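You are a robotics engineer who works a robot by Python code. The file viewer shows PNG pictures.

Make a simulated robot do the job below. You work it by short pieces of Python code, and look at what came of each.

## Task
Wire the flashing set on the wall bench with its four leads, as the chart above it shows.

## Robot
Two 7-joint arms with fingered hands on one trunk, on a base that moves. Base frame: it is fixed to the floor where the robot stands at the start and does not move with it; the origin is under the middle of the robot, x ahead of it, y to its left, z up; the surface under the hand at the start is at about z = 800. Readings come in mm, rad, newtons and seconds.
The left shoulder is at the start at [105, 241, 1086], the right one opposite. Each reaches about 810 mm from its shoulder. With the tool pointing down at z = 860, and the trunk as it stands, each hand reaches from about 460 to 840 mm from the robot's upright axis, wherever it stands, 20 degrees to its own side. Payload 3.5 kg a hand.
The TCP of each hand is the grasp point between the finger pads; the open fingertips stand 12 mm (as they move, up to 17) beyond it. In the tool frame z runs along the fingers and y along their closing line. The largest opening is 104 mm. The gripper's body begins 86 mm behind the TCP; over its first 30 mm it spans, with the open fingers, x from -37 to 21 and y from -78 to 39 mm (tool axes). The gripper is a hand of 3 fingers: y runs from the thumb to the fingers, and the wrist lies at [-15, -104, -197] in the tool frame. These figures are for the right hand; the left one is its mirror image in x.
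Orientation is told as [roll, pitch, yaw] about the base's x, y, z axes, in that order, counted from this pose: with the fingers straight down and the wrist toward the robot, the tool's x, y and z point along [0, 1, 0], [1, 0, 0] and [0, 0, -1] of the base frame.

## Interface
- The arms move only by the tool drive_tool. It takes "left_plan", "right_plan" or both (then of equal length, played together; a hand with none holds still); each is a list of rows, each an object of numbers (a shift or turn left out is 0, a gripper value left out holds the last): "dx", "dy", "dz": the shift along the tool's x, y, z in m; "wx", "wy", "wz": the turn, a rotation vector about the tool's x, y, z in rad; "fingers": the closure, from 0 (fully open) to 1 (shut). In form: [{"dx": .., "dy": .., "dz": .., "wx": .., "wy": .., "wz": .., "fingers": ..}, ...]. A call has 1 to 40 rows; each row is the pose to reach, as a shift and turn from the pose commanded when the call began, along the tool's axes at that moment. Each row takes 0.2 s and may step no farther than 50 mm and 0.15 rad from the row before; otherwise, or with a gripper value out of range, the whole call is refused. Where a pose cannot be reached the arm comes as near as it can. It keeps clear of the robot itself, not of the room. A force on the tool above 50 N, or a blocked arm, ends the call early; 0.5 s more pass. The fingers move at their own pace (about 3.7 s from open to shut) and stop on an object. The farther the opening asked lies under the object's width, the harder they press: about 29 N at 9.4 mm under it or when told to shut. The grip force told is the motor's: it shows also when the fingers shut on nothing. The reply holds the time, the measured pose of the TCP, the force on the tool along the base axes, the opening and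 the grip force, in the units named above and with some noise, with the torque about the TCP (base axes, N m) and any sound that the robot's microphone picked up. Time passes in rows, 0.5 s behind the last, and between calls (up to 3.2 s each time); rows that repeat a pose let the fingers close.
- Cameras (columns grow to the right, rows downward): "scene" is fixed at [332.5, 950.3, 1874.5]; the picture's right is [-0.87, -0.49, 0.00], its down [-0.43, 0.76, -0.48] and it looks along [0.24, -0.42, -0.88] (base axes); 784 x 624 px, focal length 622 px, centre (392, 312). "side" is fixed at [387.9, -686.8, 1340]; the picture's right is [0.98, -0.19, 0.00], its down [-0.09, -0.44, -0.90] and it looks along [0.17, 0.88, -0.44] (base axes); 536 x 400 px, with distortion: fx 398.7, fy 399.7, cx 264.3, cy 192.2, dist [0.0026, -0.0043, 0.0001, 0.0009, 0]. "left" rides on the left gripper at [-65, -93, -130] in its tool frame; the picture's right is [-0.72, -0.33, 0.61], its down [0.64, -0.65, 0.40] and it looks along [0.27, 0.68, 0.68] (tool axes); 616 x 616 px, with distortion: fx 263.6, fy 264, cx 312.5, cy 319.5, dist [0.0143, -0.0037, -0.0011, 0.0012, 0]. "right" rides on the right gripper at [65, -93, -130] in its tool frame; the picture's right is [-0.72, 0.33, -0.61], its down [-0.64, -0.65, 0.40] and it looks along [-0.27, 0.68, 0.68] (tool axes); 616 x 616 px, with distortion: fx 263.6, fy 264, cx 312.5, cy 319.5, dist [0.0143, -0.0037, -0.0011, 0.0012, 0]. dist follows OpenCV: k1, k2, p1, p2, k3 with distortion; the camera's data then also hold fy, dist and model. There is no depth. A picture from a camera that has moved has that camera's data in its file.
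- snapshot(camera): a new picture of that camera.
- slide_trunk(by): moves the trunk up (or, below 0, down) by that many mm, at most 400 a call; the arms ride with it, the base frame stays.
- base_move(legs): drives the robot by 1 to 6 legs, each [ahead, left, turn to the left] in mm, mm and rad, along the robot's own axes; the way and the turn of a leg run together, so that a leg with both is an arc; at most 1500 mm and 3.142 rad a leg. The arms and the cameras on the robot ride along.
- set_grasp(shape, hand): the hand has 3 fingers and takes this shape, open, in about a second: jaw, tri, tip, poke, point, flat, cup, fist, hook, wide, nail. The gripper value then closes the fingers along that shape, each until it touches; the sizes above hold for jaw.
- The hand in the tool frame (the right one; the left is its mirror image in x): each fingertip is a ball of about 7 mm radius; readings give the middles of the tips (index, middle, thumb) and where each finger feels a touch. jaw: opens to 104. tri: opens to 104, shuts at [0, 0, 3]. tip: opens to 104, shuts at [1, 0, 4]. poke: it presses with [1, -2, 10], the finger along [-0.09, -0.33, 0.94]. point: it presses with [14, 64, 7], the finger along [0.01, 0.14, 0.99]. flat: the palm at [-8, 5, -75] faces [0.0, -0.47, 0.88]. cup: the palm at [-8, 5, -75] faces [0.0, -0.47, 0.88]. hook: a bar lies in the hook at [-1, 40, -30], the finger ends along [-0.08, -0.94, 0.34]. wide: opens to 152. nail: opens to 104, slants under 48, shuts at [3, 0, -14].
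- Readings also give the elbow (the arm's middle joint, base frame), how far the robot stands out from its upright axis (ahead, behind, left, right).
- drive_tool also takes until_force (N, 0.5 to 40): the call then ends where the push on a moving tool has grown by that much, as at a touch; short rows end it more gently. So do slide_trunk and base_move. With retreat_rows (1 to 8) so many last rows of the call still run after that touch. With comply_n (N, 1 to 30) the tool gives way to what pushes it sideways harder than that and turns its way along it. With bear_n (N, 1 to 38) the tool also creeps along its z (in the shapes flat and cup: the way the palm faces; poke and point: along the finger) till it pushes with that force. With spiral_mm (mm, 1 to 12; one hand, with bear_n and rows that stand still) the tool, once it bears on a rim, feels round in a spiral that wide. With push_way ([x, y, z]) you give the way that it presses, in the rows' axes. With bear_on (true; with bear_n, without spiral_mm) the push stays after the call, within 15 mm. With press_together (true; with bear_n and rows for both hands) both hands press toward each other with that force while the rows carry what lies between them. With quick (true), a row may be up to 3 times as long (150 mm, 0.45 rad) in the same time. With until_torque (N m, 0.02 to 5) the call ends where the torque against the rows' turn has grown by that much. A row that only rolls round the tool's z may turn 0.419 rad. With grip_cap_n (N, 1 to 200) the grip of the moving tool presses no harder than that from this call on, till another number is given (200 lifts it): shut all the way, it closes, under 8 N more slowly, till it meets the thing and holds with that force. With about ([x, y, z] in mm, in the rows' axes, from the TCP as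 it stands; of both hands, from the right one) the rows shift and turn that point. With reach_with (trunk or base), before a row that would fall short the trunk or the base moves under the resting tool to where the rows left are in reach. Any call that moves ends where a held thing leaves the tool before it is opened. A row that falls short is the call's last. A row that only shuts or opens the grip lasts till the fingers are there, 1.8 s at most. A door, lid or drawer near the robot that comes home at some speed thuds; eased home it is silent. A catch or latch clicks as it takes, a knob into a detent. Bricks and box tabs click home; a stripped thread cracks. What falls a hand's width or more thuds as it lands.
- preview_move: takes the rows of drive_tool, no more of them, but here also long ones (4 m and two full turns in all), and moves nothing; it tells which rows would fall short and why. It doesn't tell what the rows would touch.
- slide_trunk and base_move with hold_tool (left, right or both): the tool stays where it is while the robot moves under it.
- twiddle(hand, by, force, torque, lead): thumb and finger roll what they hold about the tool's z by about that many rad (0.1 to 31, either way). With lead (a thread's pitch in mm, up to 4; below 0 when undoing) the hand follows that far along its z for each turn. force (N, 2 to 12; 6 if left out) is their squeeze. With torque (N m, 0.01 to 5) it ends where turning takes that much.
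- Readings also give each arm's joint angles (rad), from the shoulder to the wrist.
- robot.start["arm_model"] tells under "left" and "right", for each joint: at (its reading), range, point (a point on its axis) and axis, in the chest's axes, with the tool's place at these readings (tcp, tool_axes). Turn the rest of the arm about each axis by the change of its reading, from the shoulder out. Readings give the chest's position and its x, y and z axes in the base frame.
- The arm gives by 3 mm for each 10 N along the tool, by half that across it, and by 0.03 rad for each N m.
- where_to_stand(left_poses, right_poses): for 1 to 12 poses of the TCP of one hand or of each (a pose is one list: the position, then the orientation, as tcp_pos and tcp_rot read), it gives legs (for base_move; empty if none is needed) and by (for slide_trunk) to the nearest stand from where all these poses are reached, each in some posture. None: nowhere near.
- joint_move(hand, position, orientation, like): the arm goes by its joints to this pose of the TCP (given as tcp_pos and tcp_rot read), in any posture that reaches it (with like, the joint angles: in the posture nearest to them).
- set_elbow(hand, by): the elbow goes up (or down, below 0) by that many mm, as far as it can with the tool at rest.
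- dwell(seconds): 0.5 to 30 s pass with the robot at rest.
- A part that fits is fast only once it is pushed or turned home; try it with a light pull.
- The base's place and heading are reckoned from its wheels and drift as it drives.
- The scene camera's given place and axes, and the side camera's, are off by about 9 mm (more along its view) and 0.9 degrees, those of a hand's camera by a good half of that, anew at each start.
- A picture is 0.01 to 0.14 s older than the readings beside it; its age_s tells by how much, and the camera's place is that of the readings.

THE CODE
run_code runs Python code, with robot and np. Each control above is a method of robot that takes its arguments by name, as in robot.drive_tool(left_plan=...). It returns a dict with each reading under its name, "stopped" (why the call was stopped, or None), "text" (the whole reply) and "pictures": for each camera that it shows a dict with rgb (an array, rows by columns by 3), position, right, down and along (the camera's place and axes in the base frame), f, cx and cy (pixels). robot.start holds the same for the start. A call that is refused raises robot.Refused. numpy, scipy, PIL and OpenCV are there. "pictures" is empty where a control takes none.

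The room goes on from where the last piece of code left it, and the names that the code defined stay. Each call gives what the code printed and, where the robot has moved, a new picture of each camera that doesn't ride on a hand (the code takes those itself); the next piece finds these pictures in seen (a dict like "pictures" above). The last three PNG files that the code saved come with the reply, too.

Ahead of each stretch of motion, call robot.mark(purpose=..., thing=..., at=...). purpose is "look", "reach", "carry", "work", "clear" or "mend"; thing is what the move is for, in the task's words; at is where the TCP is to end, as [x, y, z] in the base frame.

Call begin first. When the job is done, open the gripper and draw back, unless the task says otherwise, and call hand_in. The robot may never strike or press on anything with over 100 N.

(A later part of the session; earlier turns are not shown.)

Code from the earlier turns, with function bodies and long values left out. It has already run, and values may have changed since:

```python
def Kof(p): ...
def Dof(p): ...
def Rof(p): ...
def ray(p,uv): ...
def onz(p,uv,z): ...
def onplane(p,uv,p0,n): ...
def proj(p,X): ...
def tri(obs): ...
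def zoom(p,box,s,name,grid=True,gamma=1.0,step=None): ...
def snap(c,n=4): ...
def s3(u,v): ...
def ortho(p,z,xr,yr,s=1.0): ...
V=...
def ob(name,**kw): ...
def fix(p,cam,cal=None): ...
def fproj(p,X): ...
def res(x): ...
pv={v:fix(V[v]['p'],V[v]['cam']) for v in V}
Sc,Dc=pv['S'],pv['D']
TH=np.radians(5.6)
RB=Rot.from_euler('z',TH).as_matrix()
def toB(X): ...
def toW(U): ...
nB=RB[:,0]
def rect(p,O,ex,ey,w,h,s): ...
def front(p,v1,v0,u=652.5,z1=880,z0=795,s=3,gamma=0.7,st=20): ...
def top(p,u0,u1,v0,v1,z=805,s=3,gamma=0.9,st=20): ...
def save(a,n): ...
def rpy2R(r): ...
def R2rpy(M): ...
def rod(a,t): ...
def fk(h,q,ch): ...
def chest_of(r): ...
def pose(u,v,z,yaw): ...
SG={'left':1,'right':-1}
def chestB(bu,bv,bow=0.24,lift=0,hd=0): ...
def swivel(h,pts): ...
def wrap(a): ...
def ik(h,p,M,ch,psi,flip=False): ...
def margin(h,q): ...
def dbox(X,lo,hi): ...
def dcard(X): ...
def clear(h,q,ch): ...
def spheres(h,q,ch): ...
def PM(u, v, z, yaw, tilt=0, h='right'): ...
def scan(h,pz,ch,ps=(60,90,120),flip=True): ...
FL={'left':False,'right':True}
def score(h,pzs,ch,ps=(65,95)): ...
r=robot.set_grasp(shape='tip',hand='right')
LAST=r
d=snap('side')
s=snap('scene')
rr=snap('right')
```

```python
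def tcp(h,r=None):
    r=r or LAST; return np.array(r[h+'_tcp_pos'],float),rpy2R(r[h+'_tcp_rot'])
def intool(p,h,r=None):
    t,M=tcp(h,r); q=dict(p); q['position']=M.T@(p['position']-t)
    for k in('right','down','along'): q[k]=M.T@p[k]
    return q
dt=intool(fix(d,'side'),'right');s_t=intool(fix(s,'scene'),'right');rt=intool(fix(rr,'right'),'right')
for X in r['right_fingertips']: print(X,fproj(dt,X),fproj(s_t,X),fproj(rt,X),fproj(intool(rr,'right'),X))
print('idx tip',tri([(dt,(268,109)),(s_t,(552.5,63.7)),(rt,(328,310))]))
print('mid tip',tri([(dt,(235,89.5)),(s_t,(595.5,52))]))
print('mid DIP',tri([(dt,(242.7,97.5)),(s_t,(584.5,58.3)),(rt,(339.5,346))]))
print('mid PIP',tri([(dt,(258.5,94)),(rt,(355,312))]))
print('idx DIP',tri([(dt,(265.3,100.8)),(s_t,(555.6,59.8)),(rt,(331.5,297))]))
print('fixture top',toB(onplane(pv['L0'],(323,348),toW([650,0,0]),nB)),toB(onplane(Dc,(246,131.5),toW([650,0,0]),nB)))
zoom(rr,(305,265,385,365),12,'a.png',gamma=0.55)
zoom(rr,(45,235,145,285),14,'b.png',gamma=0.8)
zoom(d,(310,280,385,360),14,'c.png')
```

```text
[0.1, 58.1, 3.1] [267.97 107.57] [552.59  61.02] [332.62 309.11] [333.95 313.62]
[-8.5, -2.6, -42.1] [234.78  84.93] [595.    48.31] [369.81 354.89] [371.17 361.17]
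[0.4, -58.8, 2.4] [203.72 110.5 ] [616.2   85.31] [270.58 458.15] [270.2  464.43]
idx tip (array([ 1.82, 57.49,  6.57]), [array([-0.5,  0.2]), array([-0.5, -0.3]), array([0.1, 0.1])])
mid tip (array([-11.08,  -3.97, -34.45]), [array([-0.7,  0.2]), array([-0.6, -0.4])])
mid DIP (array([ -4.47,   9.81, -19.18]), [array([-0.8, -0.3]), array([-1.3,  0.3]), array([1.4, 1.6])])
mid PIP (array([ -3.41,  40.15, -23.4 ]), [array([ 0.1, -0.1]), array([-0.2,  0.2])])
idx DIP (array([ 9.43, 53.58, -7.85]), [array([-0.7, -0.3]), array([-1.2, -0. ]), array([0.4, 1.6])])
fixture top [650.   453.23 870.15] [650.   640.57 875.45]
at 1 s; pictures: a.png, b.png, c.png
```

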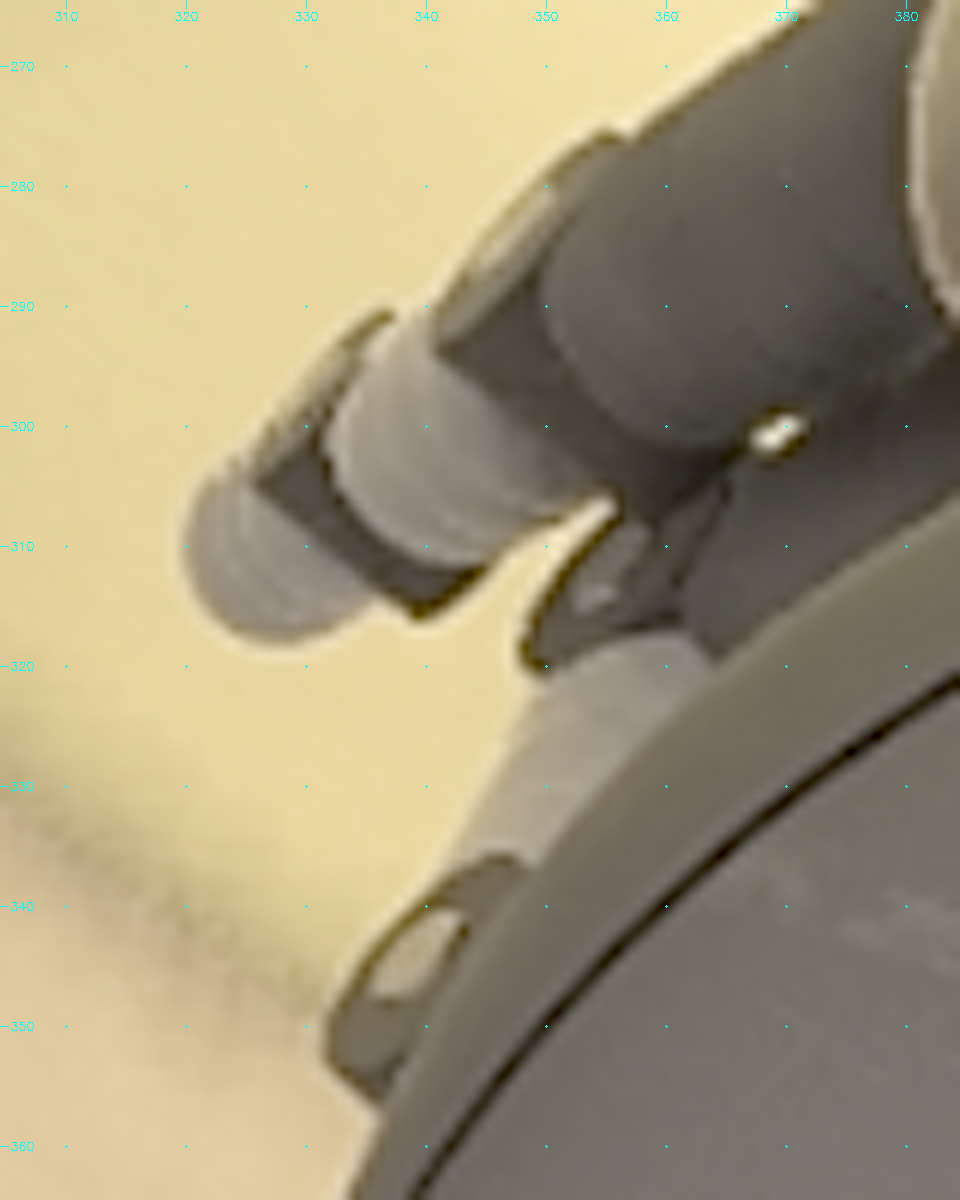

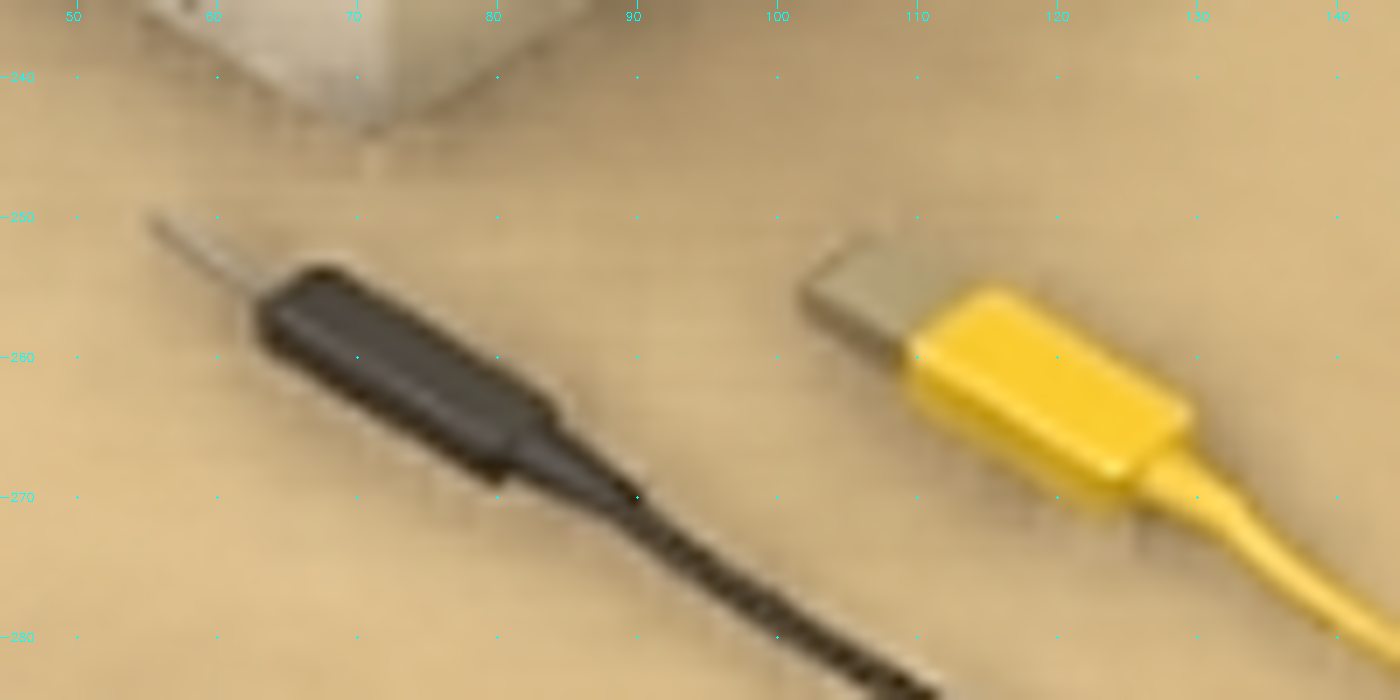

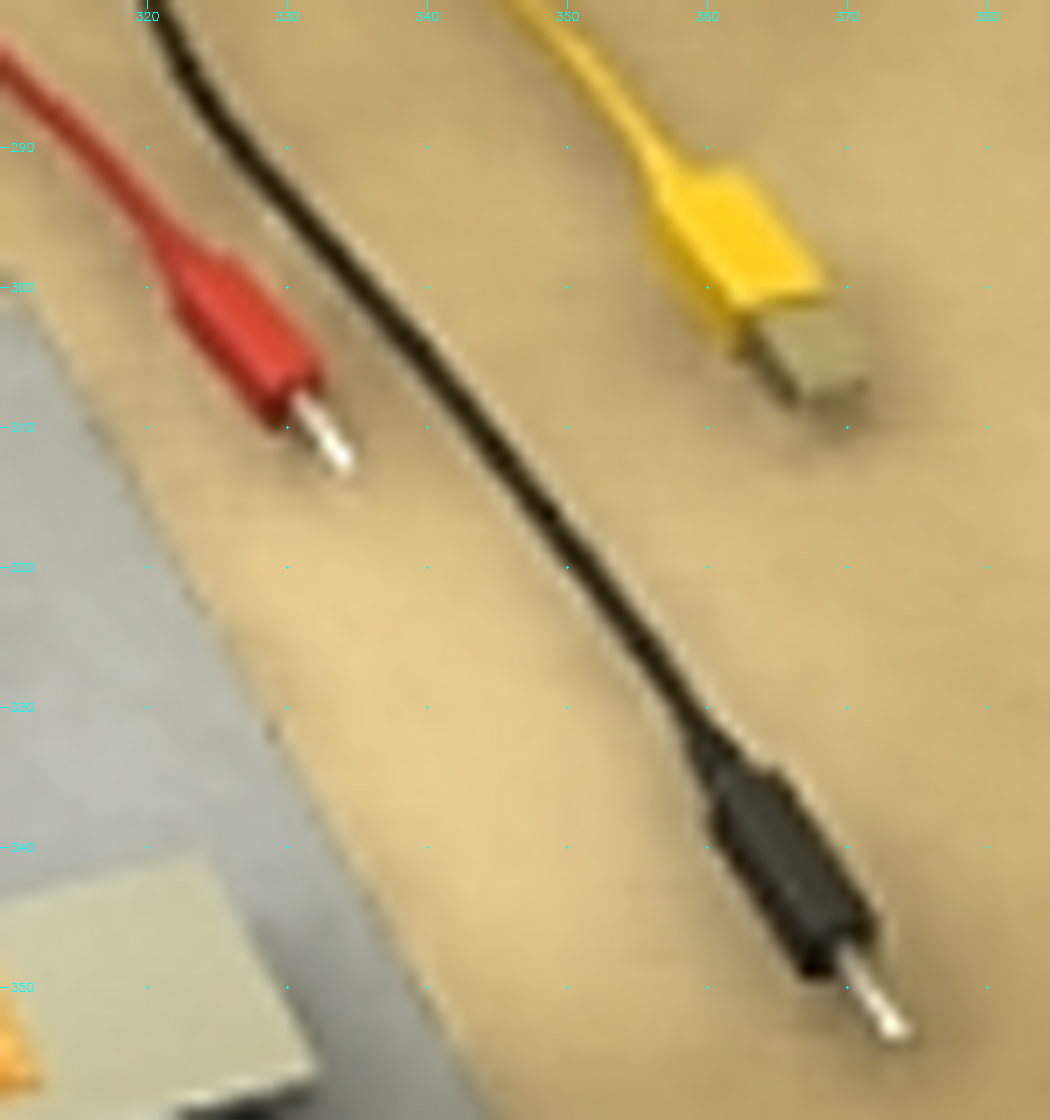

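```python
def rep(r,hs=('left','right')):
    global LAST
    LAST=r; ch=chest_of(r); b=r['robot x, y, heading']
    known=('time','left_','right_','trunk travel','robot x','stands out','chest')
    extra=[l for l in r['text'].split('\n') if not l.startswith(known) or 'touch' in l]
    print('t',r['time'],'stopped:',r['stopped'],'| base',toB([b[0],b[1],0])[:2],round(np.degrees(b[2]-TH),1),'chest',toB(ch[0]),'bow %.3f'%np.arccos(min(1,ch[1][2,2])),extra)
    for h in hs:
        t,M=tcp(h,r); q=np.array(r[h+'_joint angles']); p,Mf,pts,ax=fk(h,q,ch)
        print(' ',h,toB(t),'rpyB',np.degrees(R2rpy(RB.T@M)).round(1),'F',toB(r[h+'_contact_force']).round(1),'w',r[h+'_width'],'g',r[h+'_gripper_force'],'tips',r[h+'_fingertips'][0],r[h+'_fingertips'][2])
        print('     q',q,'m%.2f'%margin(h,q).min(),'sw %.0f'%np.degrees(swivel(h,pts)),'elb',toB(pts[3]).round(),'fkerr',(p-t).round(1),{k:v for k,v in clear(h,q,ch).items() if v[0]<70})
r=robot.slide_trunk(by=270,hold_tool='both'); rep(r); print(r['trunk travel left (down, up)'],r['stands out'])
```

```text
t 5.6 stopped: None | base [0.96 0.61] -5.3 chest [  12.41   -0.51 1359.4 ] bow 0.037 []
  left [ 397.87  368.63 1155.2 ] rpyB [ 0.   0.  -5.7] F [ 0.6 -0.3 -0.7] w 103.6 g 0.2 tips [-5.8, 59.1, 3.1] [0.4, -58.7, 1.8]
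     q [-0.02  0.87  0.49  2.31  0.97 -1.69  0.3 ] m0.20 sw 136 elb [  94.  474. 1174.] fkerr [ 0.1  1.3 -1. ] {}
  right [ 472.52  -19.8  1147.  ] rpyB [-0.  -0.1 -5.6] F [-0.2 -0.5  0. ] w 98.4 g 0.0 tips [-0.9, 58.1, 2.3] [-0.3, -59.6, 1.9]
     q [ 1.63  0.18 -1.64  1.74 -2.21  1.51 -1.54] m0.50 sw 87 elb [ 307. -296. 1362.] fkerr [-1.2  1.2  0.3] {}
[-455.0, 299.0] [539.0, 240.0, 553.0, 316.0]
at 6 s; pictures: scene, side
```

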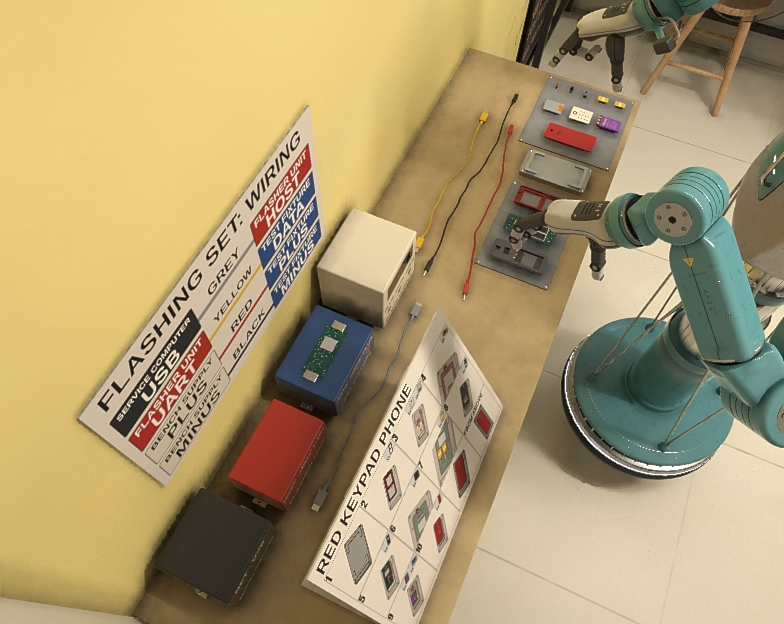

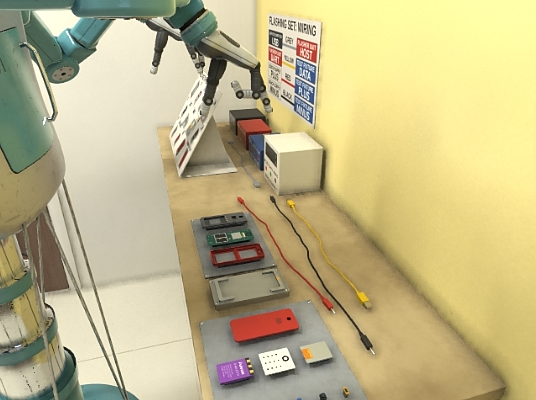

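```python
d=snap('side');s=snap('scene')
zoom(d,(150,55,290,200),8,'a.png');zoom(s,(550,170,784,490),4,'b.png');zoom(d,(0,150,200,400),4,'c.png')
```

```text
at 6 s; pictures: a.png, b.png, c.png
```

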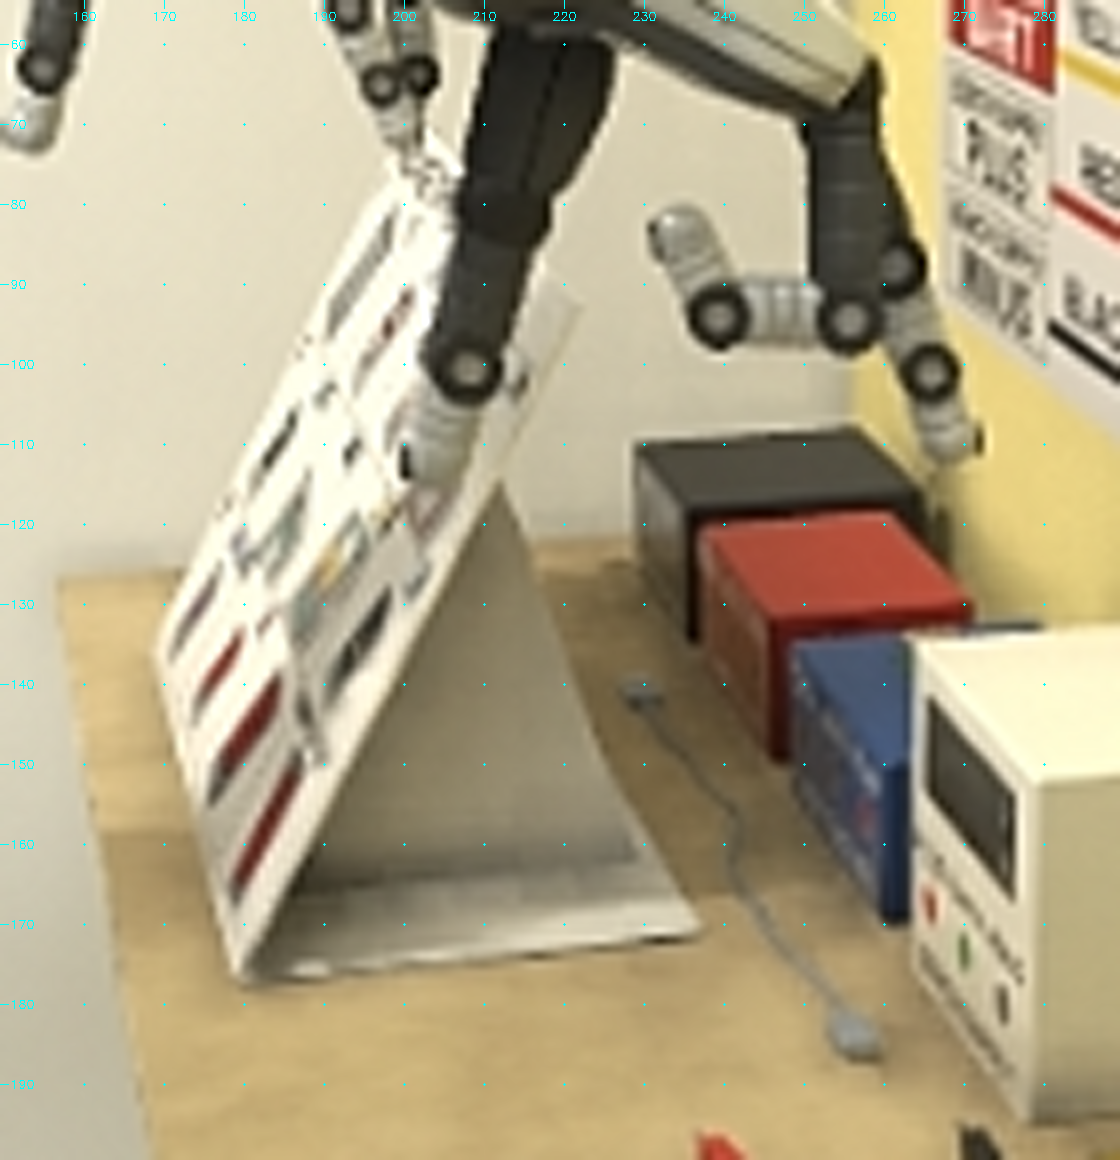

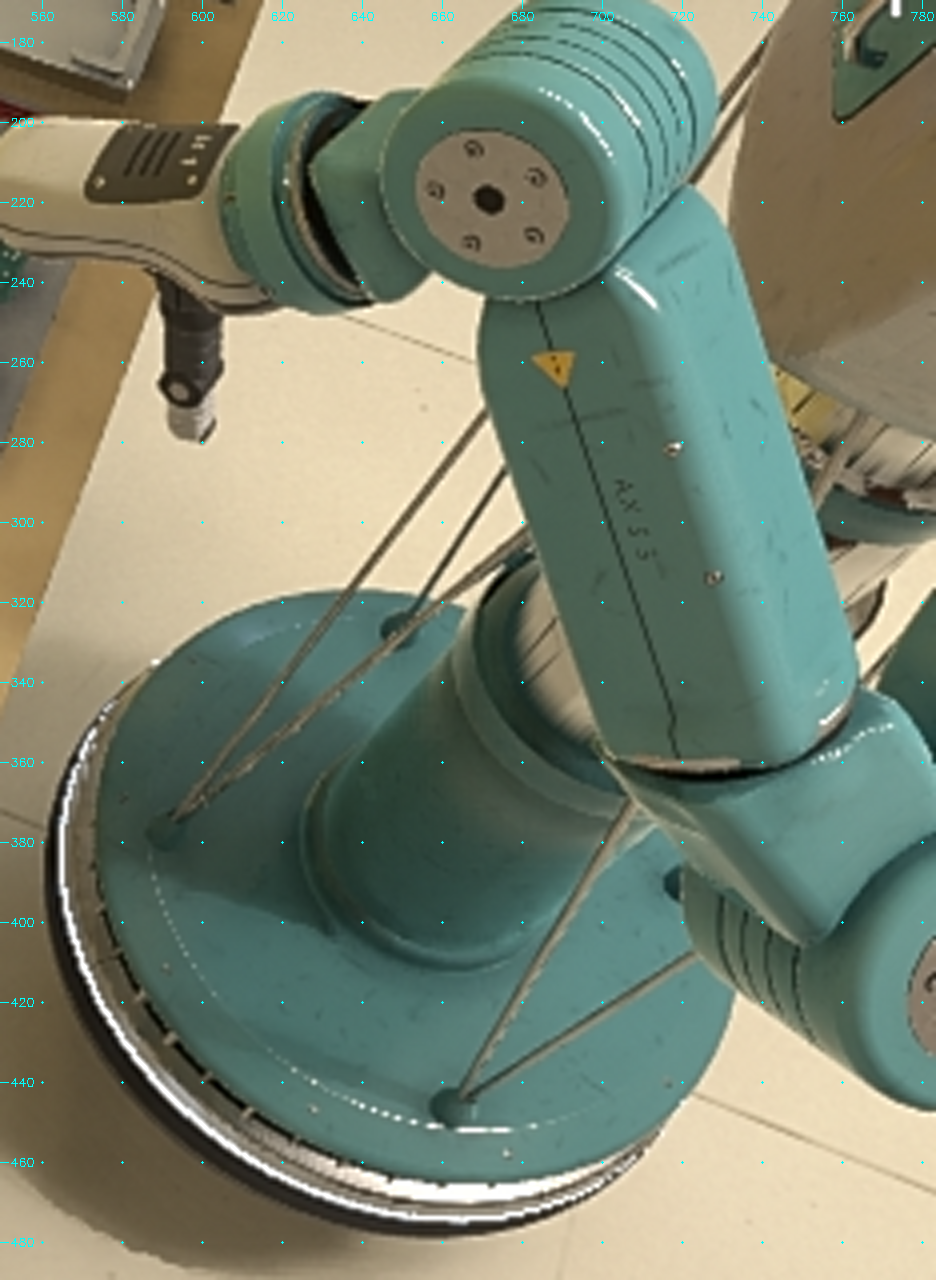

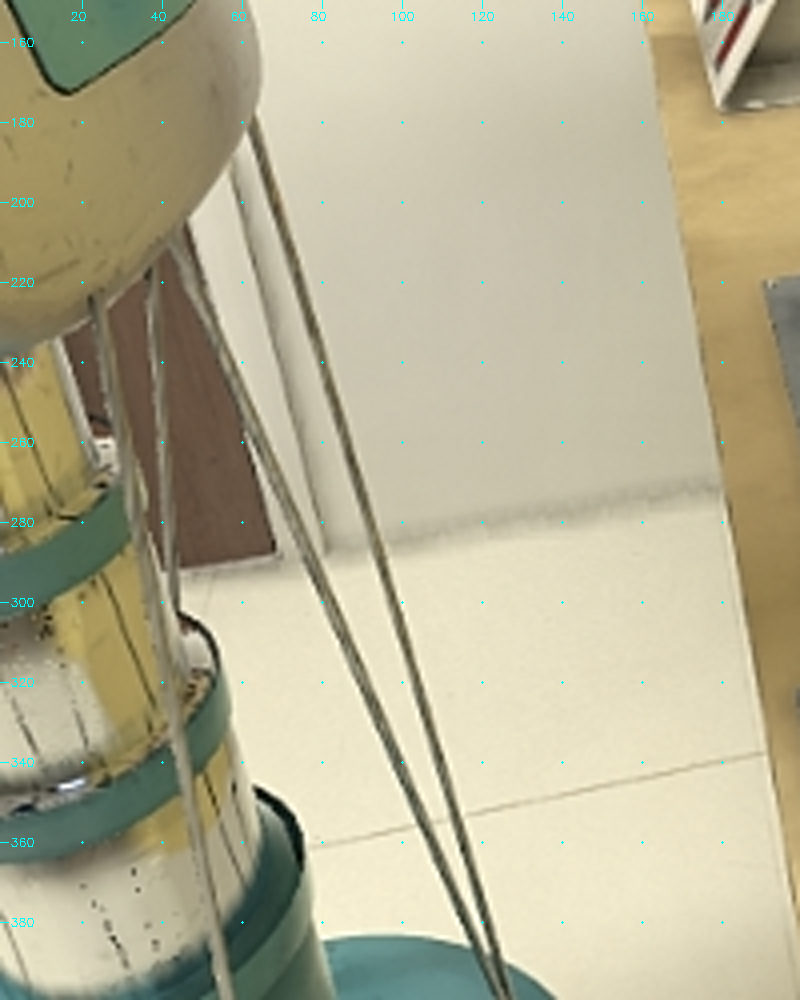

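```python
Sc,Dc=fix(s,'scene'),fix(d,'side')
print('card tr',toB(tri([(Sc,s3(1139,681)),(Dc,(222,92))])[0]),'gusset',toB(onz(Dc,(229,161.5),803)),toB(onplane(Dc,(212,114),toW([0,535,0]),RB[:,1])))
ch=chest_of(LAST); p=np.array([390,-30,935.]); M=rpy2R([0,0,0.005])
q1=ik('right',p,M,ch,np.radians(100),True); q0=np.array(LAST['right_joint angles']); print(q1,margin('right',q1).min())
for t in np.linspace(0,1,6): print(fk('right',q0+(q1-q0)*t,ch)[0],fk('right',q0+(q1-q0)*t,ch)[2][5])
try:
    r=robot.joint_move(hand='right',position=p.tolist(),orientation=[0,0,0.005],like=q1.tolist()); rep(r)
    rr=snap('right'); V['R1']=dict(p=rr,cam='right',st=0,r=LAST); zoom(rr,(0,0,616,616),2,'a.png')
except robot.Refused as e: print(e)
```

```text
card tr [ 534.8   467.28 1063.43] gusset [565.34 552.25 803.  ] [513.35 535.   980.32]
[ 1.08  0.35 -1.79  1.87  0.31 -1.45  1.75] 0.558155231389283
[ 470.99   27.62 1147.29] [ 366.54   12.45 1344.52]
[ 350.38  146.36 1128.53] [ 362.89    1.28 1298.34]
[ 338.29  204.63 1192.24] [ 352.71  -10.14 1253.1 ]
[ 419.55  183.4  1178.22] [ 336.2   -21.78 1209.75]
[ 458.77   97.17 1060.17] [ 313.69  -33.61 1169.18]
[390.04 -29.97 935.06] [ 285.62  -45.61 1132.27]
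t 9.6 stopped: None | base [0.96 0.61] -5.3 chest [  13.87   -0.96 1360.7 ] bow 0.037 []
  left [ 399.82  369.05 1155.1 ] rpyB [ 0.   0.  -5.7] F [-0.1 -0.1 -0.3] w 103.6 g 0.0 tips [-5.8, 59.1, 3.1] [0.4, -58.7, 1.8]
     q [-0.02  0.87  0.49  2.31  0.97 -1.69  0.3 ] m0.20 sw 136 elb [  96.  473. 1175.] fkerr [-0.1  0.   1.2] {}
  right [385.28 -68.22 935.9 ] rpyB [ 0.2  0.  -5.2] F [-0.5 -0.1 -1. ] w 98.4 g 0.0 tips [-0.9, 58.1, 2.3] [-0.3, -59.6, 1.9]
     q [ 1.02  0.36 -1.73  1.87  0.28 -1.46  1.69] m0.54 sw 104 elb [ 242. -344. 1194.] fkerr [ 1.2  0.3 -0.2] {}
at 10 s; pictures: scene, side, a.png
```

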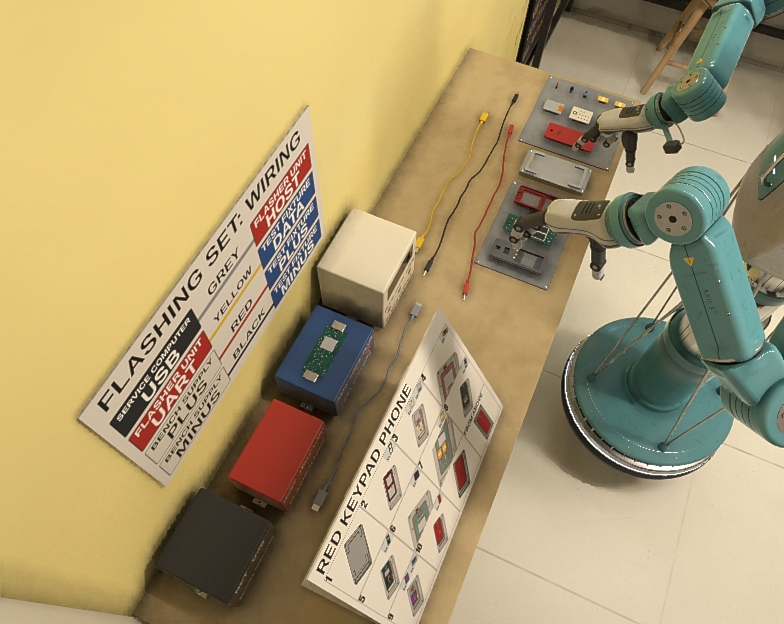

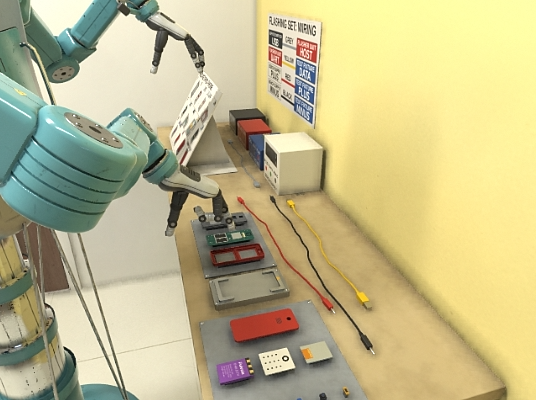

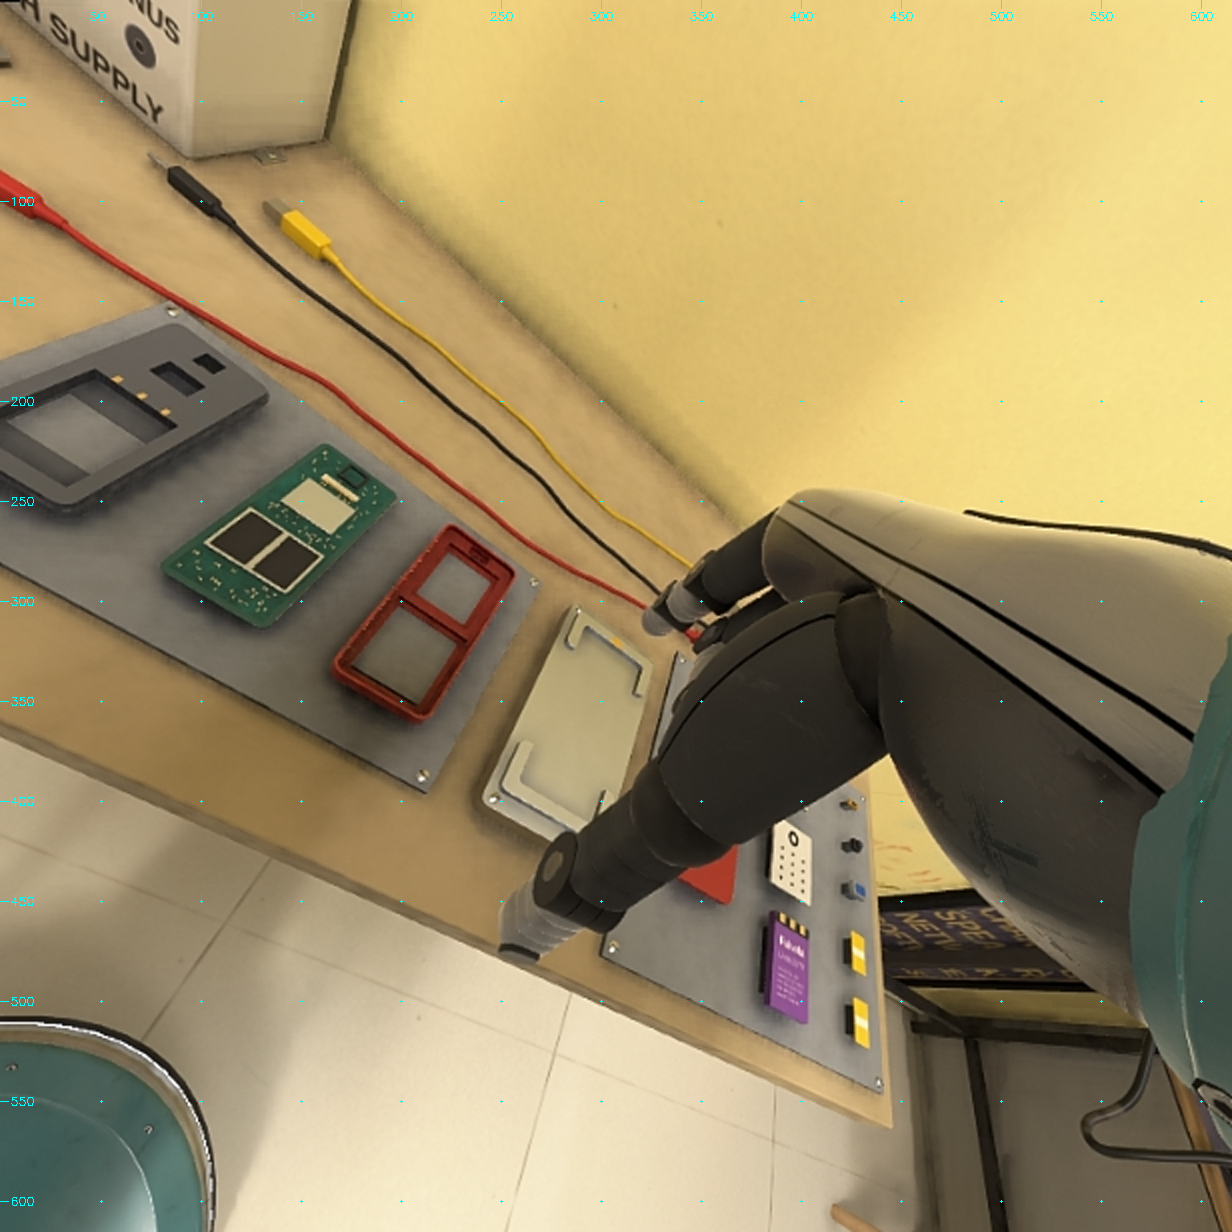

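```python
def goto(bu,bv,hd=0,**kw):
    b=LAST['robot x, y, heading']; tgt=toW([bu,bv,0])[:2]; th=np.radians(hd)+TH-b[2]
    dd=rod([0,0,1],-b[2]-th/2)[:2,:2]@(tgt-np.array(b[:2])); dd=dd/np.sinc(th/2/np.pi)
    r=robot.base_move(legs=[[float(dd[0]),float(dd[1]),float(th)]],**kw); rep(r); return r
def look(h,name,n=4):
    p=snap(h,n); V[name]=dict(p=p,cam=h,st=STAND,r=LAST); return p
for k in ['R0','L0']: V[k]['r']=robot.start
for k in ['R0','R1']: print(intool(V[k]['p'],'right',V[k]['r'])['position'])
r=robot.set_grasp(shape='tip',hand='left'); LAST=r
r=goto(180,380); STAND=1
zoom(look('right','R2'),(0,0,616,616),2,'a.png'); zoom(look('left','L2'),(0,0,616,616),2,'b.png',gamma=0.8)
print(intool(V['R2']['p'],'right')['position'])
```

```text
[  65.8   -94.37 -127.29]
[  64.76  -91.95 -127.74]
t 13.4 stopped: None | base [180.97 385.38] 0.6 chest [ 195.61  385.05 1360.1 ] bow 0.037 []
  left [ 539.41  792.54 1156.5 ] rpyB [0.  0.  0.4] F [ 0.3 -0.   0.4] w 98.5 g 0.1 tips [-0.4, 57.7, 1.8] [-0.3, -59.1, 1.7]
     q [-0.02  0.87  0.49  2.31  0.97 -1.69  0.3 ] m0.20 sw 136 elb [ 228.  865. 1174.] fkerr [ 1.   1.  -1.1] {}
  right [572.21 357.47 935.8 ] rpyB [0.1 0.  1. ] F [-0.5 -0.1  0.1] w 98.4 g 0.1 tips [-0.9, 58.1, 2.3] [-0.3, -59.6, 1.9]
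     q [ 1.02  0.36 -1.73  1.87  0.27 -1.46  1.69] m0.54 sw 104 elb [ 458.   67. 1193.] fkerr [ 1.3 -0.1 -0.5] {'card': (49, 'cam'), 'sup': (48, 'fing')}
[  63.6   -94.35 -127.07]
at 13 s; pictures: scene, side, a.png, b.png
```

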